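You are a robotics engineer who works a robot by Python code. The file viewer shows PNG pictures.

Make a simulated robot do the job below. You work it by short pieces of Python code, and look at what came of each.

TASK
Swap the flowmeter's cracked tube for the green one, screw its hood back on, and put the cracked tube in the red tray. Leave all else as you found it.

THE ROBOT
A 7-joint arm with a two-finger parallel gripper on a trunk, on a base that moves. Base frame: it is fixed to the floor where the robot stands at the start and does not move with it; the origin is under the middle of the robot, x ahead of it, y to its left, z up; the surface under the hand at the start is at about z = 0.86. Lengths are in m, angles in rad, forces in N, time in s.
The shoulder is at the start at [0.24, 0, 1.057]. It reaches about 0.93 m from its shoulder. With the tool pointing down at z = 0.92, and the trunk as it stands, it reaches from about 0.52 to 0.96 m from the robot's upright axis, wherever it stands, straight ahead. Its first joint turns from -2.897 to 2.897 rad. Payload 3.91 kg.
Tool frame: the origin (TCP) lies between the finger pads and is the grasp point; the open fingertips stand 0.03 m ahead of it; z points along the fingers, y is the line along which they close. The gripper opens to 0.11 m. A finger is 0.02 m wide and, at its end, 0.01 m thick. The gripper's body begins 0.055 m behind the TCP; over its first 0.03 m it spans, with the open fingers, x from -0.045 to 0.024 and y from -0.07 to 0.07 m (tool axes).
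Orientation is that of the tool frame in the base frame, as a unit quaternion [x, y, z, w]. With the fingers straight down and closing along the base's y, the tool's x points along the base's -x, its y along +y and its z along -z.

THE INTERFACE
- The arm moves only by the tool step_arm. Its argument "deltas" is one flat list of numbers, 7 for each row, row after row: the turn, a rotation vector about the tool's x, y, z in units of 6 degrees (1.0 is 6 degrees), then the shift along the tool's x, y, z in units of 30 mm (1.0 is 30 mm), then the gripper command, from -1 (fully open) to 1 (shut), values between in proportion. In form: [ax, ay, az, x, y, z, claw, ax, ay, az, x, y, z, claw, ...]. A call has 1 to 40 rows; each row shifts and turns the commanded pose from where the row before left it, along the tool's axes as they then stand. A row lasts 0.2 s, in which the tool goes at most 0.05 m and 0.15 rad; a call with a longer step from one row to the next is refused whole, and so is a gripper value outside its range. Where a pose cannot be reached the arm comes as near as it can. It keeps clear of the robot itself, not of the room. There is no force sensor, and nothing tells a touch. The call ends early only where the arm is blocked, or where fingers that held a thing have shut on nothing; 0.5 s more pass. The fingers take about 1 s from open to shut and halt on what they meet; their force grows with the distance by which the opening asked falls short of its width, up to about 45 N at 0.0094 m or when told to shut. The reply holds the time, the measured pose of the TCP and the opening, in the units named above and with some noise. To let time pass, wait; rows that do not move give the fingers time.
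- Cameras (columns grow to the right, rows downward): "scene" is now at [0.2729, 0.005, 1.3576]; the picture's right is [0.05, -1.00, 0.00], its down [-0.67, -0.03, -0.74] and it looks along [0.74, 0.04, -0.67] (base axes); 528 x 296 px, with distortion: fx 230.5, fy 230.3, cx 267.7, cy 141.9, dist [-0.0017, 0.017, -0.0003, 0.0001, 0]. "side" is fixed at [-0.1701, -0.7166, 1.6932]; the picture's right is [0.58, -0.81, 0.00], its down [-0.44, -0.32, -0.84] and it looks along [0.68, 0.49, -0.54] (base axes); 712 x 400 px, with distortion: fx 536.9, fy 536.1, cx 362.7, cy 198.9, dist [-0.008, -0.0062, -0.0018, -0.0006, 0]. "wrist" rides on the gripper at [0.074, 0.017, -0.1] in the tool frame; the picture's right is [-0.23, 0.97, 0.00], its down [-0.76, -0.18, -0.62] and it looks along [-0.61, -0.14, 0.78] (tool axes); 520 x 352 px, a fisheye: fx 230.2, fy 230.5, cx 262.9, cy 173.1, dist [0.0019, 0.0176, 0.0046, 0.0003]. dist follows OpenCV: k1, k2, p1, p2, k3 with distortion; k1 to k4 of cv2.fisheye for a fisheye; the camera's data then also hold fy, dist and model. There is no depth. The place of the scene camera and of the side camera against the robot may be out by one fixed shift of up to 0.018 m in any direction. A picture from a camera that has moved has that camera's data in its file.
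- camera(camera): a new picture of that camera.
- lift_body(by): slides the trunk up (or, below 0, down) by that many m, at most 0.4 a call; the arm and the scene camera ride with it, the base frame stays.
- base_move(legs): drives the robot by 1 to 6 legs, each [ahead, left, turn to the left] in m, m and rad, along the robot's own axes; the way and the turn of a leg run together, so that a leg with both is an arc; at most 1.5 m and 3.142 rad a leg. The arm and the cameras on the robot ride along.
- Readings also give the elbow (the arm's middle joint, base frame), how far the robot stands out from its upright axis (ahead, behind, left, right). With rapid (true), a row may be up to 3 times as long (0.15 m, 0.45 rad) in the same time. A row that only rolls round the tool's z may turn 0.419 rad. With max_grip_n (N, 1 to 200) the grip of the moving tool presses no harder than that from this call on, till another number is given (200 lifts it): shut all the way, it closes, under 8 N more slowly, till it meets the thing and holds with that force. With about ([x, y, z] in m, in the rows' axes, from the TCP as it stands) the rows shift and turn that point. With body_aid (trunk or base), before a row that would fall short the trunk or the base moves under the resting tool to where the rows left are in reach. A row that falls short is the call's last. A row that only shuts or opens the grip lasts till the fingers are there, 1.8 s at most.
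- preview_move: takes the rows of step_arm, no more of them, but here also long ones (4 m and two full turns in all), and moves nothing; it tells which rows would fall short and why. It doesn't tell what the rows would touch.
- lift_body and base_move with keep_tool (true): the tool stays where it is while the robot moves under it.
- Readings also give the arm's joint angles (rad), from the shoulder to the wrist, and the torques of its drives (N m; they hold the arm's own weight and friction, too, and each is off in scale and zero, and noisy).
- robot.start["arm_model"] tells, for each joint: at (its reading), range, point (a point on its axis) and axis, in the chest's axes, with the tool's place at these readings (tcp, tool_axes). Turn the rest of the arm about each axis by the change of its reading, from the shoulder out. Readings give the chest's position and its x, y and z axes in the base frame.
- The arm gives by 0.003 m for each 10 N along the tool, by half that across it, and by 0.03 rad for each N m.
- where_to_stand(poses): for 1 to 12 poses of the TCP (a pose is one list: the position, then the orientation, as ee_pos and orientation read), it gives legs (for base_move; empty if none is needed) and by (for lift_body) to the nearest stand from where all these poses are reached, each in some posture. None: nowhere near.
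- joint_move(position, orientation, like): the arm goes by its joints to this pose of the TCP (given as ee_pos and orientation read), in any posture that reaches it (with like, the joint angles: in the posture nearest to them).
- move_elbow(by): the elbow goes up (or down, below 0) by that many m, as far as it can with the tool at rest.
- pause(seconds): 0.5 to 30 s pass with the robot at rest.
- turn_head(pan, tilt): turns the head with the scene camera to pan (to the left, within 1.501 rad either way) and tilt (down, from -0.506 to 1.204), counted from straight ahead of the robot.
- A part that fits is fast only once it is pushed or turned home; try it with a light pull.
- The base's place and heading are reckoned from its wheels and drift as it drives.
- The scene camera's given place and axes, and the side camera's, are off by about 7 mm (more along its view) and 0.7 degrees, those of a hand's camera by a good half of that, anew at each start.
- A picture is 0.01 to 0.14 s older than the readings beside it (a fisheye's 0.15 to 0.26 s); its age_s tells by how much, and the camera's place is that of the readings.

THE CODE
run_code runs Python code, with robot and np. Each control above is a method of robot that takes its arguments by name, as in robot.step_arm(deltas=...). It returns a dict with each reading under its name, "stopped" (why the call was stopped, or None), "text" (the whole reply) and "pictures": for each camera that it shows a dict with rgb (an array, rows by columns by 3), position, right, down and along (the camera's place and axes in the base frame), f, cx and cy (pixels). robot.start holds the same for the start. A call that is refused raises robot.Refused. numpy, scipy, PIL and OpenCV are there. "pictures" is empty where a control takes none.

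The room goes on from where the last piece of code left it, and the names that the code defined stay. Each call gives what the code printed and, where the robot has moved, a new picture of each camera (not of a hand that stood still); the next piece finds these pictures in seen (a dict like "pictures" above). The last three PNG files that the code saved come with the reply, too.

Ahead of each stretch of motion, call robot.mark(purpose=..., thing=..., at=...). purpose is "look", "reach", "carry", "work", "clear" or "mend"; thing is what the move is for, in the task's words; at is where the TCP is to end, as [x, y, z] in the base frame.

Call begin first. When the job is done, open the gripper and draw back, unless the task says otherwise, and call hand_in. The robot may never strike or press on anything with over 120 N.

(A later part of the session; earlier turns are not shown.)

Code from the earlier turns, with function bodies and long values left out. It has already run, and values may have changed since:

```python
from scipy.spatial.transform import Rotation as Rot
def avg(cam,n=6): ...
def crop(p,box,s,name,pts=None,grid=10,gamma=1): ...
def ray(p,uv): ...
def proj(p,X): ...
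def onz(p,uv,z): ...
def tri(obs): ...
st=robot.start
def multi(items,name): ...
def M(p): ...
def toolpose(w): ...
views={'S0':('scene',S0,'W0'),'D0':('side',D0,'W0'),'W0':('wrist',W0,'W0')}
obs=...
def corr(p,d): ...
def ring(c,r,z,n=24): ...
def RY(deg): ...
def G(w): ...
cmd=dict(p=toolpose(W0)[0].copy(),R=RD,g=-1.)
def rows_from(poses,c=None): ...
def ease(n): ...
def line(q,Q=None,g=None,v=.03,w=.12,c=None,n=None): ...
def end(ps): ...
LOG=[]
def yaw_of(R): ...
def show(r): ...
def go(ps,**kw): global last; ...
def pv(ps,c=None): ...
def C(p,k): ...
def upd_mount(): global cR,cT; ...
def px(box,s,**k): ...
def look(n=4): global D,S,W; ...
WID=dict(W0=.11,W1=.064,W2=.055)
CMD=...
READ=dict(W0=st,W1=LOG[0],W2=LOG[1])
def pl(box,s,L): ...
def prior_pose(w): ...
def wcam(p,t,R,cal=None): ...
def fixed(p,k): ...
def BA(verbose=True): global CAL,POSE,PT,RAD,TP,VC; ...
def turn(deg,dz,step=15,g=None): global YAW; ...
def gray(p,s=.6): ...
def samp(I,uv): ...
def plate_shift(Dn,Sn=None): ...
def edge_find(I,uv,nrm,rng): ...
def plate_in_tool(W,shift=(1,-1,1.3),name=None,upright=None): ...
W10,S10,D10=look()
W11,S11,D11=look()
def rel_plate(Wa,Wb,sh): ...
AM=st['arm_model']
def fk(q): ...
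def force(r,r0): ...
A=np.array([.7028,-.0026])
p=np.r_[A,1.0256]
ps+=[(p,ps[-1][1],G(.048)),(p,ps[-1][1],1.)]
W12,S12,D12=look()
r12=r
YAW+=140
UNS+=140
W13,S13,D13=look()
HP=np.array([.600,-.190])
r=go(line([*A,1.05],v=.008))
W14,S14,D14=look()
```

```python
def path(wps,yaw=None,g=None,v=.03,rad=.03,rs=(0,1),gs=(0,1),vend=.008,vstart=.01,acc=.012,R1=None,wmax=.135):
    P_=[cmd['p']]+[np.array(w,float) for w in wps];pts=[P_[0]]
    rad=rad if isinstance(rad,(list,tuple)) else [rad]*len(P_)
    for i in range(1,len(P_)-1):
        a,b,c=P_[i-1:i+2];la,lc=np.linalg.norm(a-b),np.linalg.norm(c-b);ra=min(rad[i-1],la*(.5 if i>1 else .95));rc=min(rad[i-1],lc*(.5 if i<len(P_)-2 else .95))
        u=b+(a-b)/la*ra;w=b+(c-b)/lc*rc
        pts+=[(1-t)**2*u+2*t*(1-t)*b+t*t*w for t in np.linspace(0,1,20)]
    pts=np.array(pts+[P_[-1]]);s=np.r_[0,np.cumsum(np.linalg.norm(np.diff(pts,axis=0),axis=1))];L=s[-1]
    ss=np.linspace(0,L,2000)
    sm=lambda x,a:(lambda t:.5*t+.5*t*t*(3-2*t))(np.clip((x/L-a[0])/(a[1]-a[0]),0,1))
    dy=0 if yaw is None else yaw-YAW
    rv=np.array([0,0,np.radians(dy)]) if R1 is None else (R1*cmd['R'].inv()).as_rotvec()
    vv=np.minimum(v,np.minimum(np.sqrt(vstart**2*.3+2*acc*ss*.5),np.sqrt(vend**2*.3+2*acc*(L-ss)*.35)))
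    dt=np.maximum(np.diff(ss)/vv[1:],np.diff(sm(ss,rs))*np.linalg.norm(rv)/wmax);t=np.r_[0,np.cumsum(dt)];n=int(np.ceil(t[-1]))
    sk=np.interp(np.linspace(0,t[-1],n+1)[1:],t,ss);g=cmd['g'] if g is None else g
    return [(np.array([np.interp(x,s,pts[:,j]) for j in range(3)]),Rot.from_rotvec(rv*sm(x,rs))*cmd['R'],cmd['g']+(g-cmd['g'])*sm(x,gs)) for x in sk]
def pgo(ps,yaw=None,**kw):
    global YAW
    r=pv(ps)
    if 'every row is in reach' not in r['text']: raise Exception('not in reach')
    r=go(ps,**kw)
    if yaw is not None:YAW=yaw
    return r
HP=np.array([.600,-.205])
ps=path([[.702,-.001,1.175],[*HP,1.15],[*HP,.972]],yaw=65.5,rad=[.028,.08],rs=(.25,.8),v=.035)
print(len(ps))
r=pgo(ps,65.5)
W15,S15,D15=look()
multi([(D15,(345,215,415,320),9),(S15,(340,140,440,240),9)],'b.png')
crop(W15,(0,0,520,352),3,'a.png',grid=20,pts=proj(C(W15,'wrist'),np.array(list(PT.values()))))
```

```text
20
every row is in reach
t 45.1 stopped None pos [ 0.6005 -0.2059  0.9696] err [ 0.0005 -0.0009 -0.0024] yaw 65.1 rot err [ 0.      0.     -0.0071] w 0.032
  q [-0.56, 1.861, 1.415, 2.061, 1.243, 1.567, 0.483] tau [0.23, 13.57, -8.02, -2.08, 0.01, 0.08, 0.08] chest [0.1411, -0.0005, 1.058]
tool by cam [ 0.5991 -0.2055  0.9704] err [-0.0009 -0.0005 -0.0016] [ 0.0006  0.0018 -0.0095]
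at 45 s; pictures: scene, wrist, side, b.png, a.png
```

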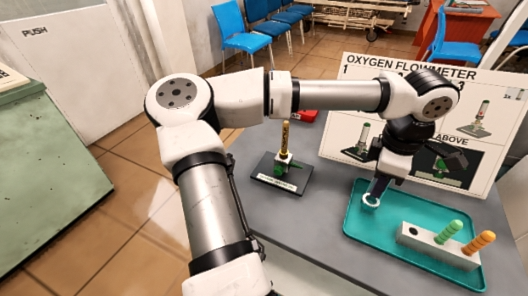

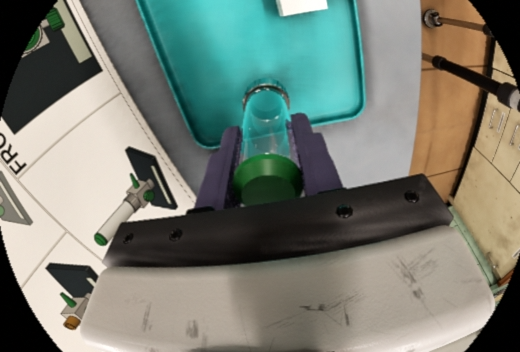

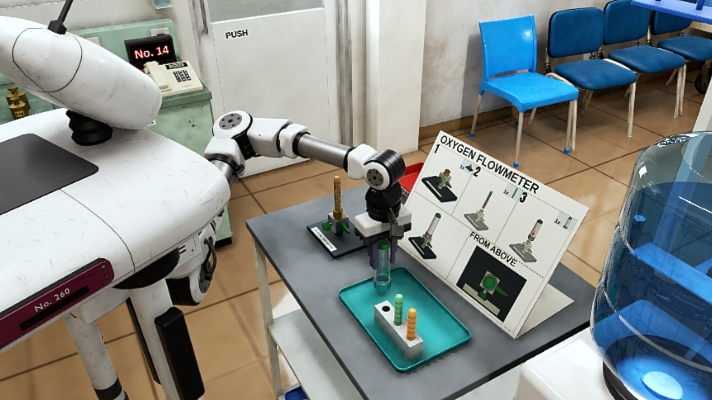

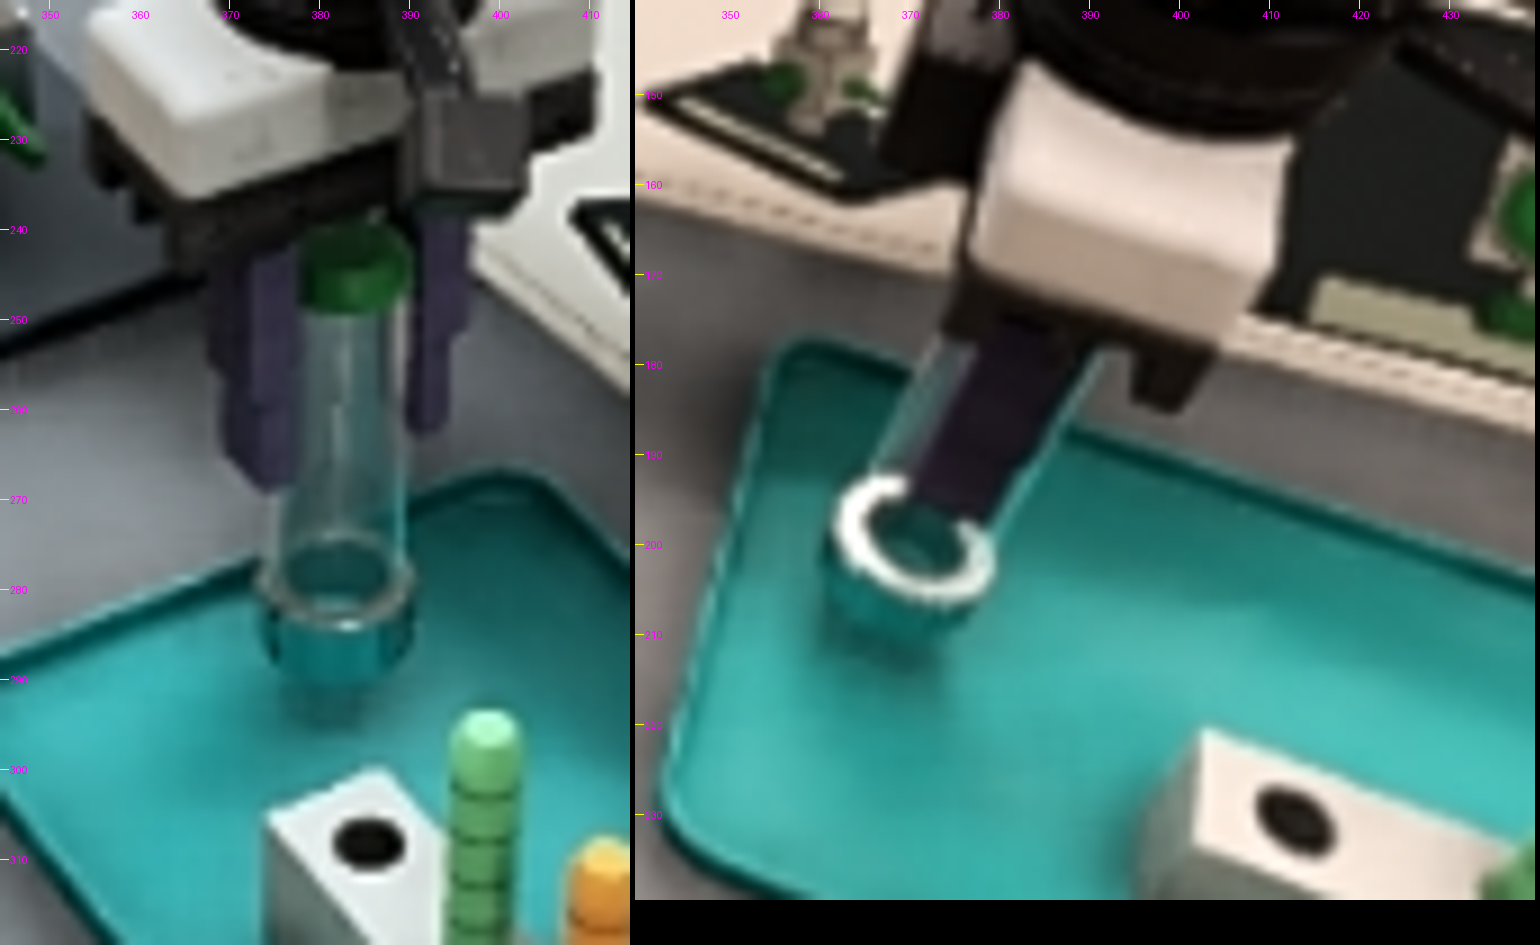

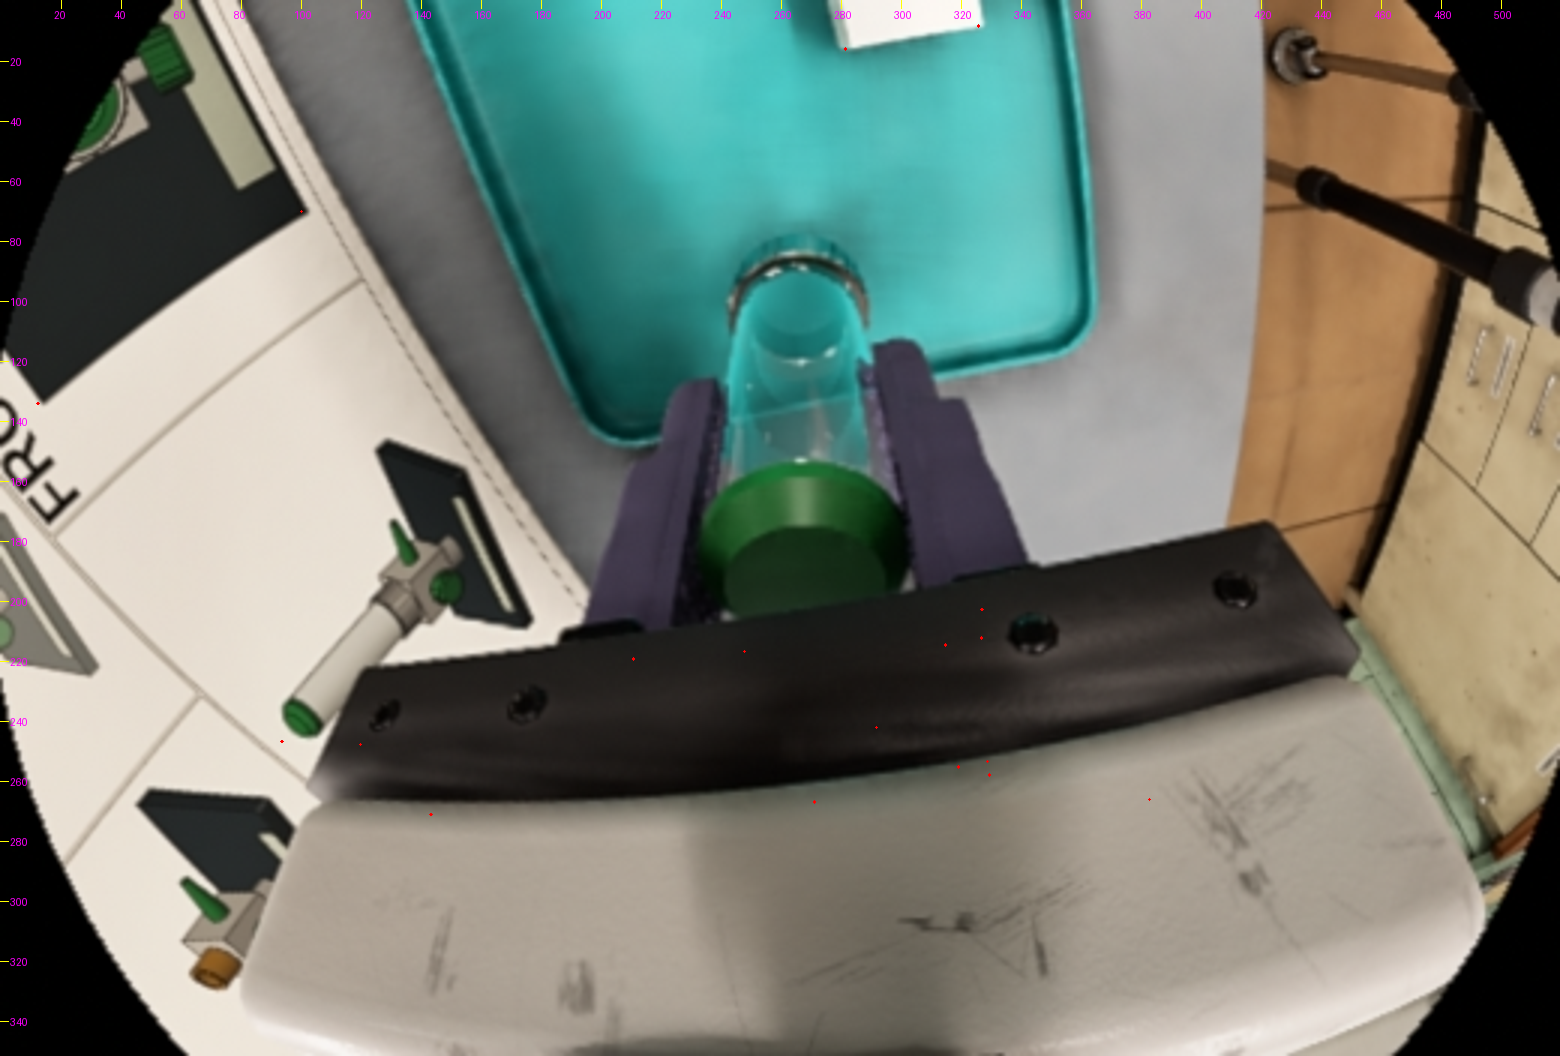

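```python
multi([(W15,(268,0,338,30),8),(W15,(85,55,115,85),8),(W15,(0,118,30,148),8)],'a.png')
cs=C(fixed(S15,'scene'),'scene');cd=C(D15,'side')
B=np.array([.7031,-.0021])
X=np.r_[ring(B,.0075,1.03,12),ring(B,.005,1.036,12),ring(B,.0115,.944),ring(B,.0115,.926)]
multi([(D15,(320,165,355,230),14,dict(pts=proj(cd,X))),(S15,(268,112,300,168),16,dict(pts=proj(cs,X)))],'b.png')
h=np.array([.5995,-.2065])
X=np.r_[ring(h,.019,.8755),ring(h,.019,.8925),ring(h,.012,.998)]
multi([(D15,(365,230,400,298),14,dict(pts=proj(cd,X))),(S15,(352,180,392,220),16,dict(pts=proj(cs,X)))],'c.png')
```

```text
at 45 s; pictures: a.png, b.png, c.png
```

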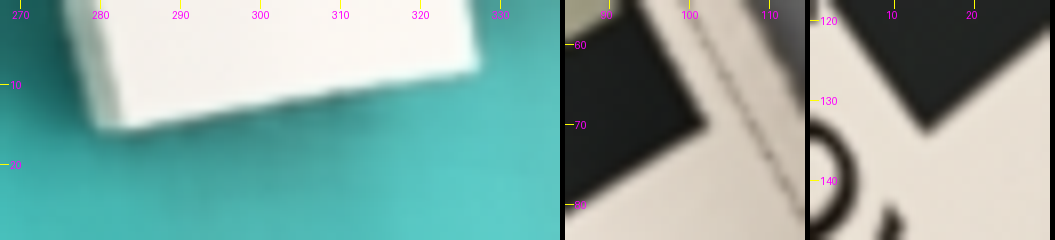

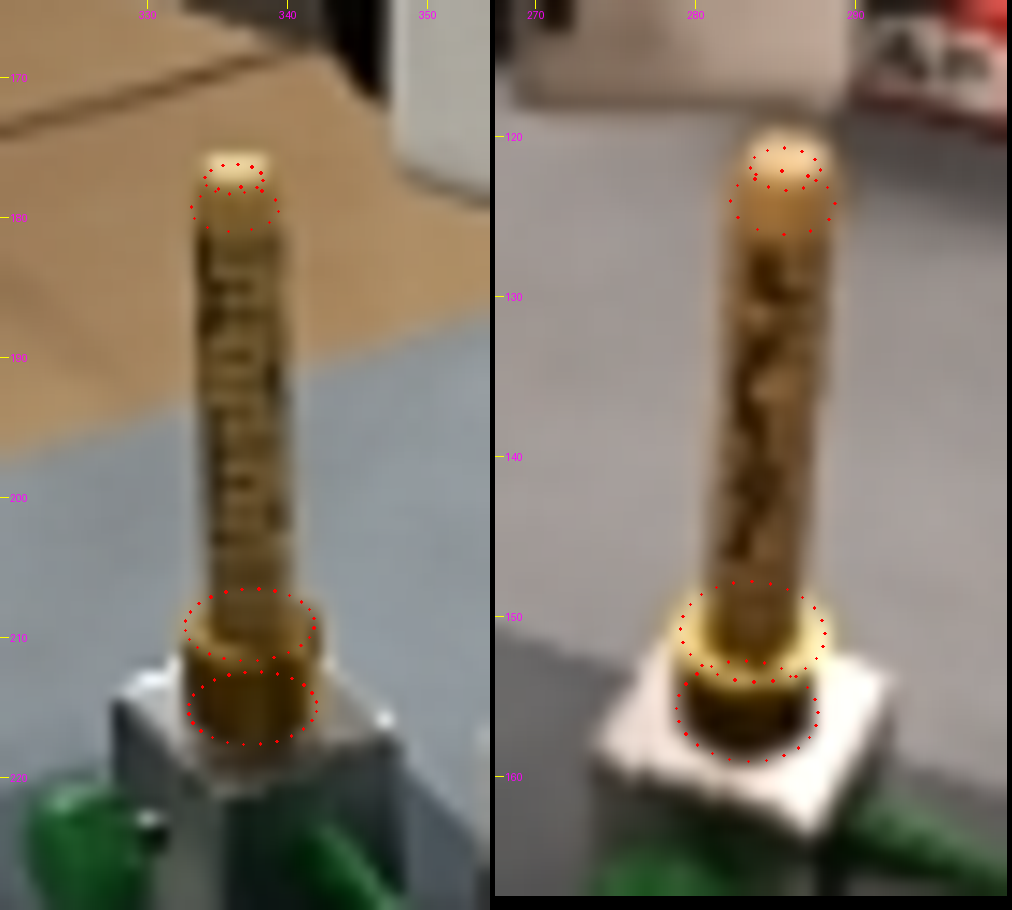

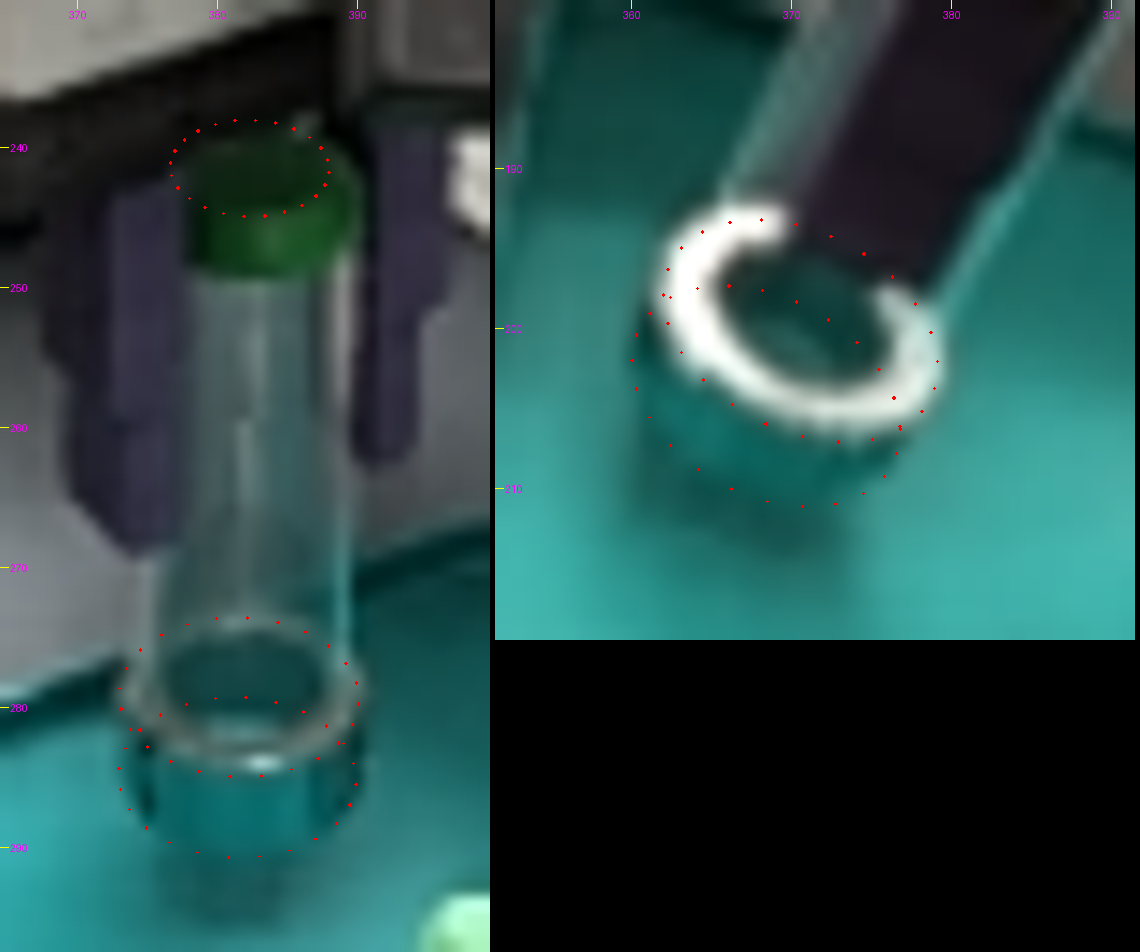

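```python
r15=last
views.update(W15=('wrist',W15,'W15'));WID['W15']=.032;CMD['W15']=(cmd['p'].copy(),cmd['R']);READ['W15']=last
obs['W15']=dict(rBL=(283,15.7),rFL=(327.7,8.3),kBL=(102.5,70.2),kTL=(14.1,134.4))
BA(['cap','hole','gtop','cBL','tFL'])
r=go(line([*HP,.955],v=.006))
print(force(r,r15),fk(r['joint angles'])[0]-fk(r15['joint angles'])[0])
```

```text
S0 rms 0.2 {}
D0 rms 0.25 {}
W0 rms 0.24 {}
W1 rms 0.27 {}
S1 rms 0.36 {}
D1 rms 0.09 {}
W2 rms 0.4 {'tpp': [-1.4, -0.2], 'tmm': [1.0, 0.1]}
S2 rms 0.17 {}
W15 rms 0.14 {}
cap W1 [ 0.09  0.04 -0.09 -0.06  0.02]
cap W2 [ 0.16 -0.04  0.09 -0.06 -0.14]
{'scene': array([-0.0186, -0.0029,  0.0087,  0.001 ,  0.0101,  0.0051]), 'side': array([-0.0002, -0.0072,  0.0196,  0.002 , -0.0062,  0.0022]), 'wrist': array([-0.0024,  0.003 ,  0.0024, -0.0039,  0.    , -0.0009])} [ 0.022   0.0455  0.025  -0.0615  0.03    0.0095  0.0118]
sd [0.0002 0.0006 0.0006 0.0026 0.0014 0.0013]
W0 [ 0.5536 -0.0462  1.1448] [ 0.0004 -0.0001 -0.0002] [ 0.0034 -0.0014  0.0001]
W1 [ 0.697  -0.0002  1.0949] [-0.     -0.0002 -0.0001] [-0.0031  0.0018 -0.0012]
W2 [0.7014 0.0006 1.0217] [-0.0002  0.0006  0.0017] [ 0.0021 -0.0006  0.0013]
W15 [ 0.6    -0.2056  0.9707] [-0.     -0.0006 -0.0013] [-0.0001  0.0002 -0.0099]
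cBL [ 0.7742 -0.1083  0.8602] [0.001  0.0007 0.0014]
cap [ 0.7012 -0.0002  1.0483] [0.0006 0.0004 0.0011]
gtop [ 0.5056 -0.308   0.9712] [0.0007 0.0008 0.0011]
hole [ 0.5237 -0.2676  0.8999] [0.0007 0.0008 0.0011]
tFL [0.6162 0.249  0.8573] [0.0017 0.002  0.0032]
plate centre [0.7008 0.0001 0.8702]
t 46.2 stopped None pos [ 0.6003 -0.2054  0.9545] err [ 0.0003 -0.0004 -0.0005] yaw 65.1 rot err [ 0.0017  0.0011 -0.0071] w 0.032
  q [-0.559, 1.843, 1.445, 2.073, 1.272, 1.546, 0.476] tau [-0.01, 13.2, -7.5, -1.31, 0.07, 0.0, 0.04] chest [0.1411, -0.0005, 1.0581]
[ 0.366  -0.0288  2.1103  0.0597  0.1052 -0.0391] [ 0.0006  0.0002 -0.0154]
at 46 s; pictures: scene, wrist, side
```

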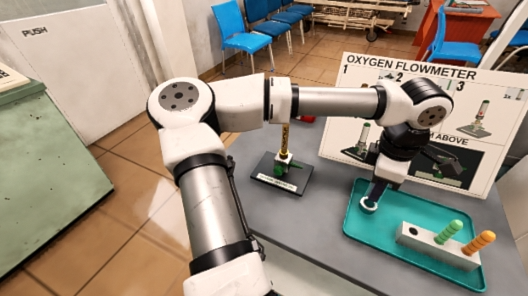

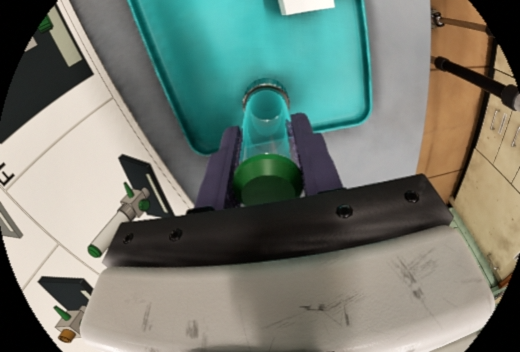

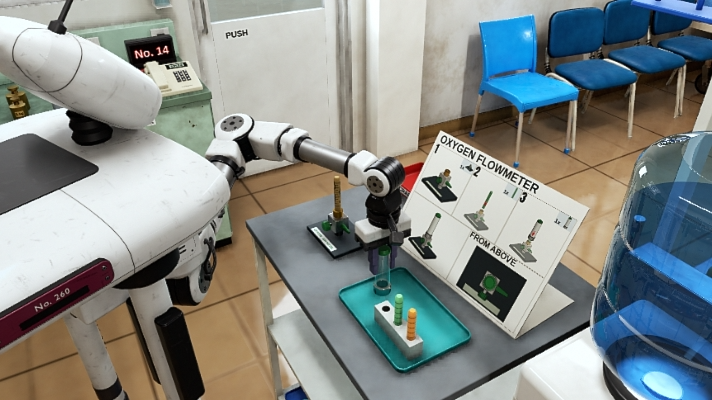

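```python
robot.mark(purpose='clear',thing="flowmeter's hood",at=[*HP,1.03])
r=go([(cmd['p'],cmd['R'],G(.052))])
B=np.array([.7029,-.002])
robot.mark(purpose='reach',thing="cracked tube",at=[*B,1.025])
ps=path([[*HP,1.07],[*B,1.11],[*B,1.025]],g=G(.04),gs=(.4,.7),rad=[.05,.04],v=.035)
r=pgo(ps)
W16,S16,D16=look()
t,R=toolpose(W16);cw=wcam(W16,np.zeros(3),np.eye(3))
tp,Rf,k=plate_in_tool(W16,(1.8,-1.95,1.9));print(tp,Rf[:,2])
X=np.r_[ring([0,0],.005,-.013,12),ring([0,0],.012,.081)]
crop(W16,(210,60,320,190),10,'a.png',pts=proj(cw,X),gamma=.8)
multi([(D16,(315,160,405,305),7),(S16,(255,100,315,185),10)],'b.png')
```

```text
t 46.9 stopped None pos [ 0.6    -0.2057  0.9536] err [ 0.     -0.0007 -0.0014] yaw 65.1 rot err [ 0.      0.     -0.0071] w 0.052
  q [-0.559, 1.843, 1.447, 2.075, 1.274, 1.545, 0.476] tau [0.23, 13.72, -7.92, -1.56, 0.0, 0.14, 0.05] chest [0.141, -0.0005, 1.058]
every row is in reach
t 50.7 stopped None pos [ 0.7028 -0.0021  1.0251] err [-0.0001 -0.0001  0.0001] yaw 65.1 rot err [ 0.0017  0.0011 -0.0071] w 0.0401
  q [-0.956, 1.834, 1.319, 1.833, 1.248, 1.738, 1.072] tau [-0.24, 14.9, -8.03, -1.44, 0.07, 0.08, 0.01] chest [0.1411, -0.0005, 1.0575]
tool by cam [ 0.7029 -0.0018  1.0259] err [-0.      0.0002  0.0009] [ 0.0048  0.0038 -0.0092]
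[ 0.002  -0.0001  0.1526] [-0.0083  0.0257 -0.9996]
at 51 s; pictures: scene, wrist, side, a.png, b.png
```

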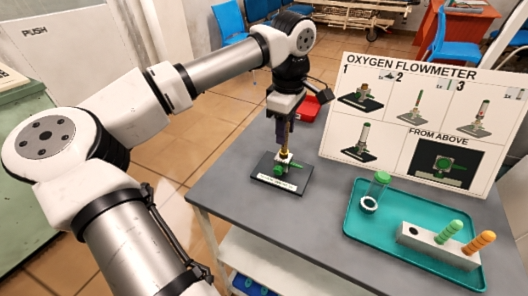

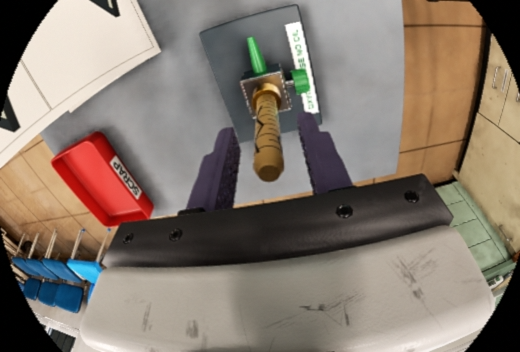

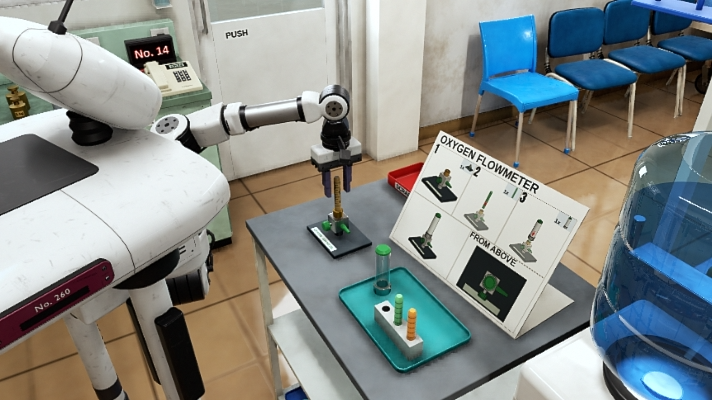

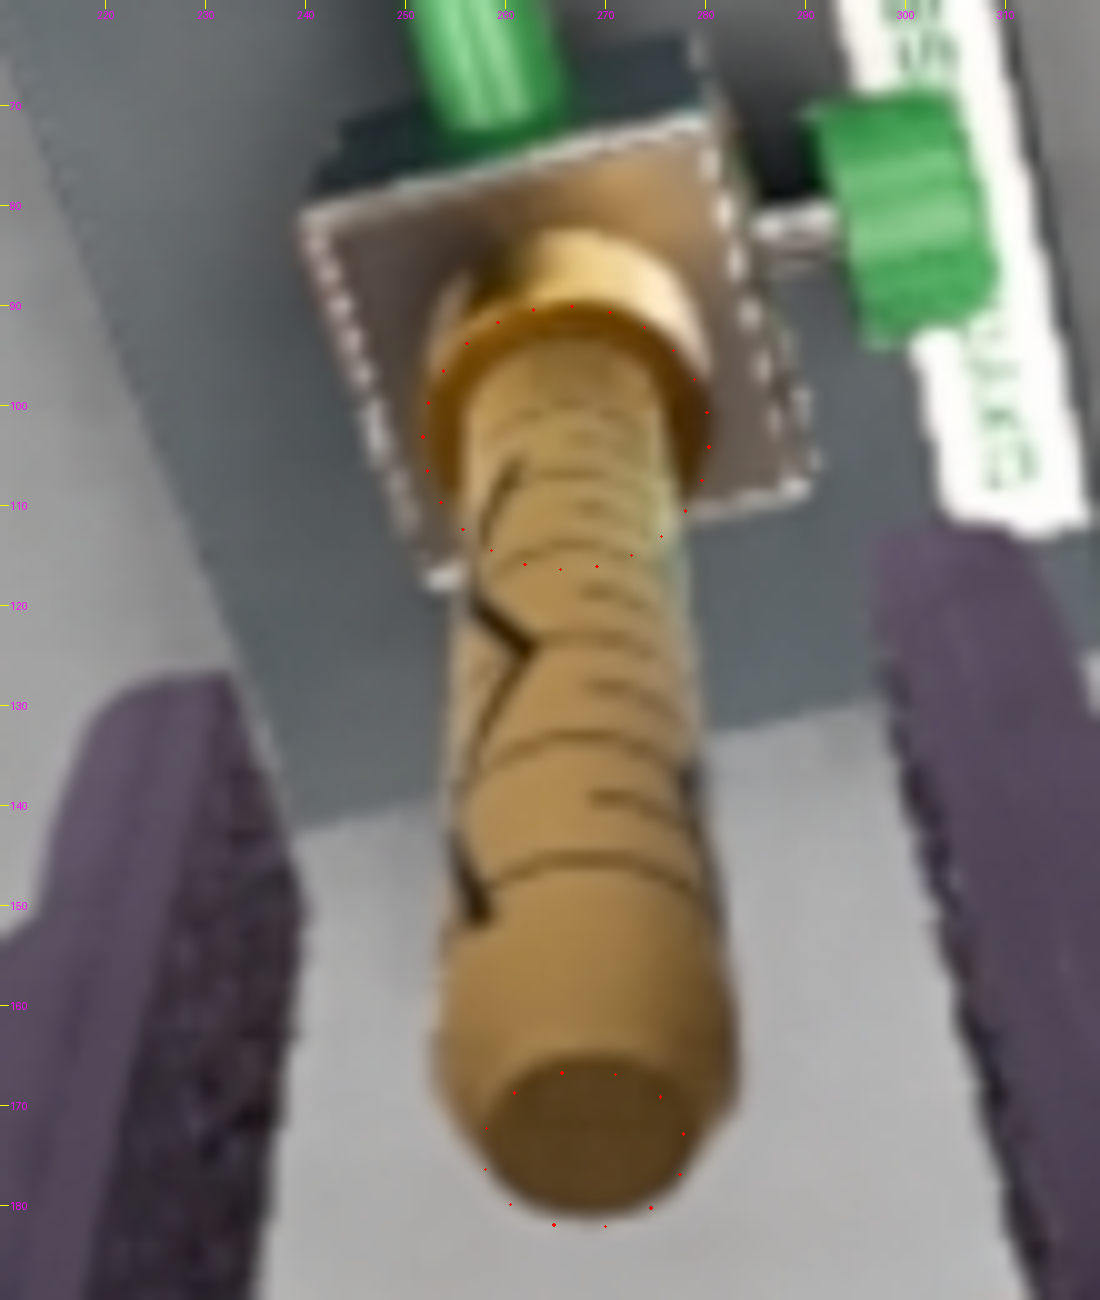

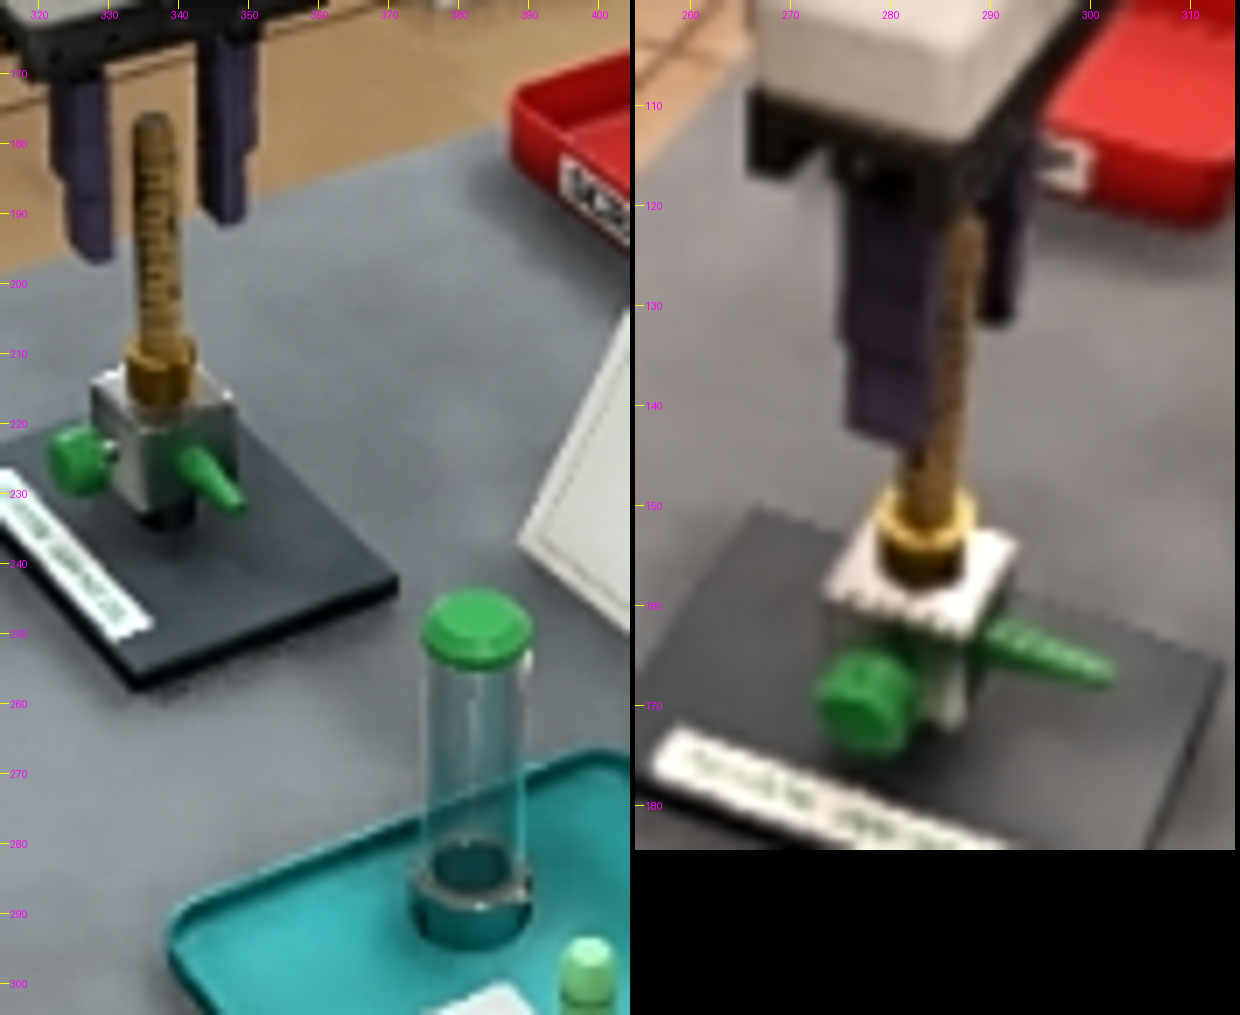

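```python
robot.mark(purpose='work',thing="cracked tube",at=[*B,1.06])
r=go([(cmd['p'],cmd['R'],1.)],max_grip_n=20);r17=r
W17,S17,D17=look()
r=go(line([*B,1.034],v=.003))
W18,S18,D18=look()
print(force(r,r17),plate_shift(D18,S18))
multi([(D17,(310,165,375,262),8),(D18,(310,165,375,262),8)],'b.png')
multi([(W17,(225,60,305,190),8),(W18,(225,60,305,190),8)],'a.png')
```

```text
t 52.4 stopped None pos [ 0.7025 -0.0019  1.025 ] err [-0.0004  0.0001  0.    ] yaw 64.9 rot err [ 0.0023  0.0038 -0.0099] w 0.0152
  q [-0.956, 1.834, 1.319, 1.831, 1.246, 1.74, 1.072] tau [0.47, 15.77, -8.13, -1.68, -0.06, 0.15, 0.05] chest [0.1411, -0.0005, 1.0575]
tool by cam [ 0.7026 -0.0016  1.0259] err [-0.0003  0.0004  0.0009] [ 0.0054  0.0056 -0.0091]
t 53.8 stopped None pos [ 0.7032 -0.0008  1.0336] err [ 0.0003  0.0012 -0.0004] yaw 64.9 rot err [ 0.0012  0.0055 -0.0099] w 0.0151
  q [-0.953, 1.847, 1.307, 1.817, 1.232, 1.754, 1.077] tau [0.79, 15.17, -8.22, -2.42, 0.38, -0.13, 0.09] chest [0.141, -0.0005, 1.0575]
tool by cam [ 0.7027 -0.0021  1.0333] err [-0.0002 -0.0001 -0.0007] [ 0.0047  0.0044 -0.009 ]
[-2.8258  0.0607  0.6298 -0.0163 -0.0369  0.0403] [array([ 1.86, -1.85,  1.89]), array([ 1.63, -1.78,  2.03])]
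at 54 s; pictures: scene, wrist, side, b.png, a.png
```

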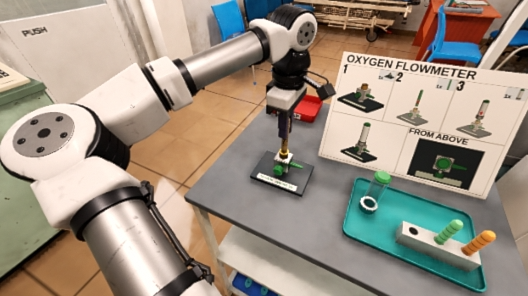

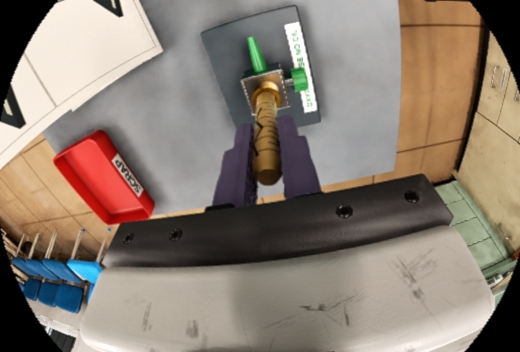

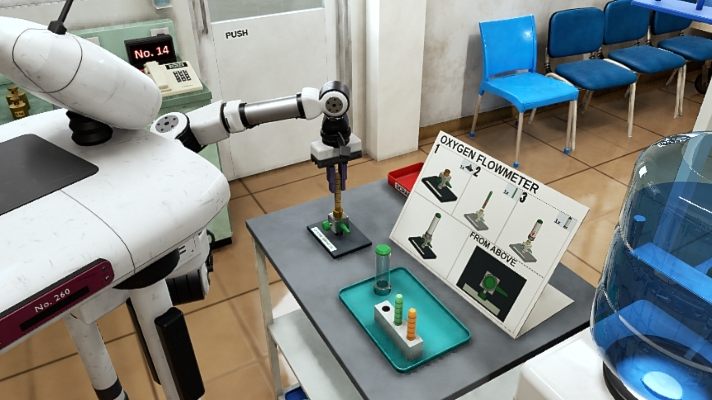

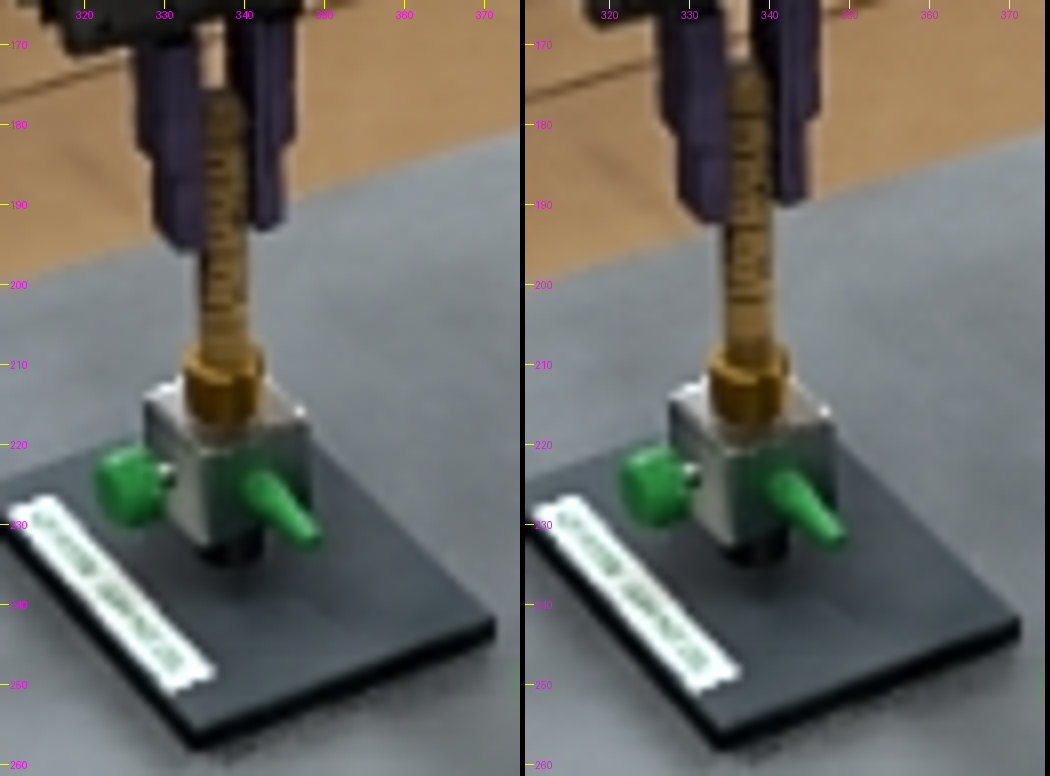

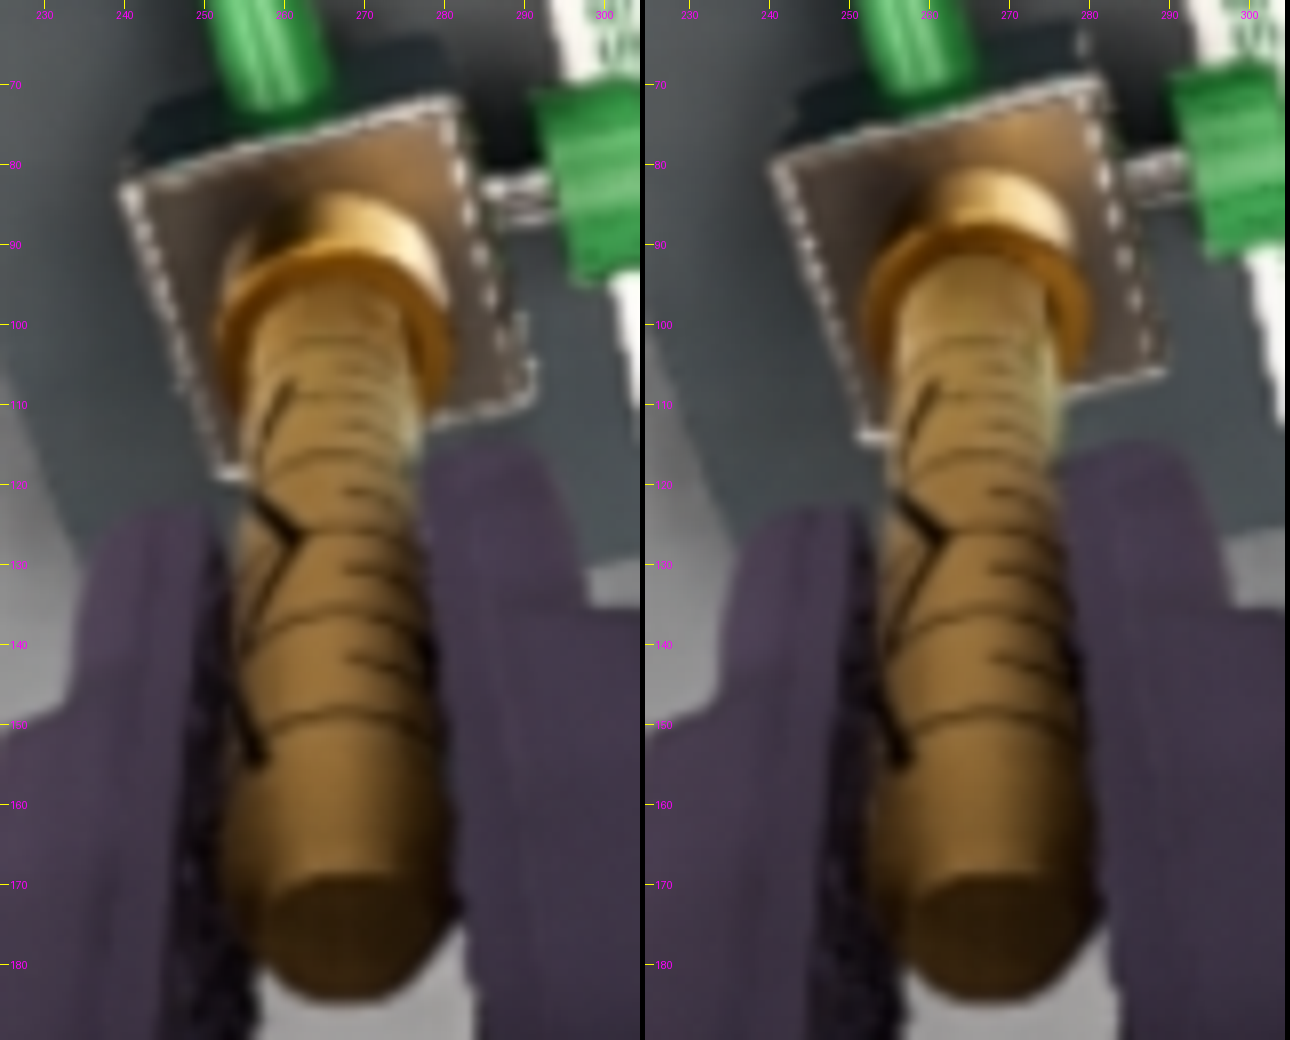

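```python
H=PT['hole'][:2].copy()
robot.mark(purpose='carry',thing="cracked tube",at=[*H,.959])
ps=path([[*B,1.125],[*H,1.115],[*H,1.012]],rad=[.055,.05],v=.035)
r=pgo(ps);r19=r
W19,S19,D19=look()
cs=C(fixed(S15,'scene'),'scene');cd=C(D15,'side')
t,R=toolpose(W19)
X=np.r_[ring(H,.008,.9),np.array(list(PT.values()))]
crop(W19,(205,10,325,190),7,'a.png',pts=proj(C(W19,'wrist'),X),gamma=.8)
multi([(D19,(362,240,425,330),10),(S19,(385,180,475,260),10)],'b.png')
```

```text
every row is in reach
t 58.0 stopped None pos [ 0.5238 -0.2668  1.0096] err [ 0.0001  0.0008 -0.0024] yaw 64.9 rot err [ 0.0034  0.0022 -0.0099] w 0.0151
  q [-0.374, 1.916, 1.312, 2.094, 1.143, 1.613, 0.232] tau [0.1, 12.99, -7.95, -2.53, -0.03, 0.09, 0.05] chest [0.1412, -0.0005, 1.0577]
tool by cam [ 0.5224 -0.2674  1.0107] err [-0.0013  0.0002 -0.0013] [ 0.0053  0.004  -0.0092]
at 58 s; pictures: scene, wrist, side, a.png, b.png
```

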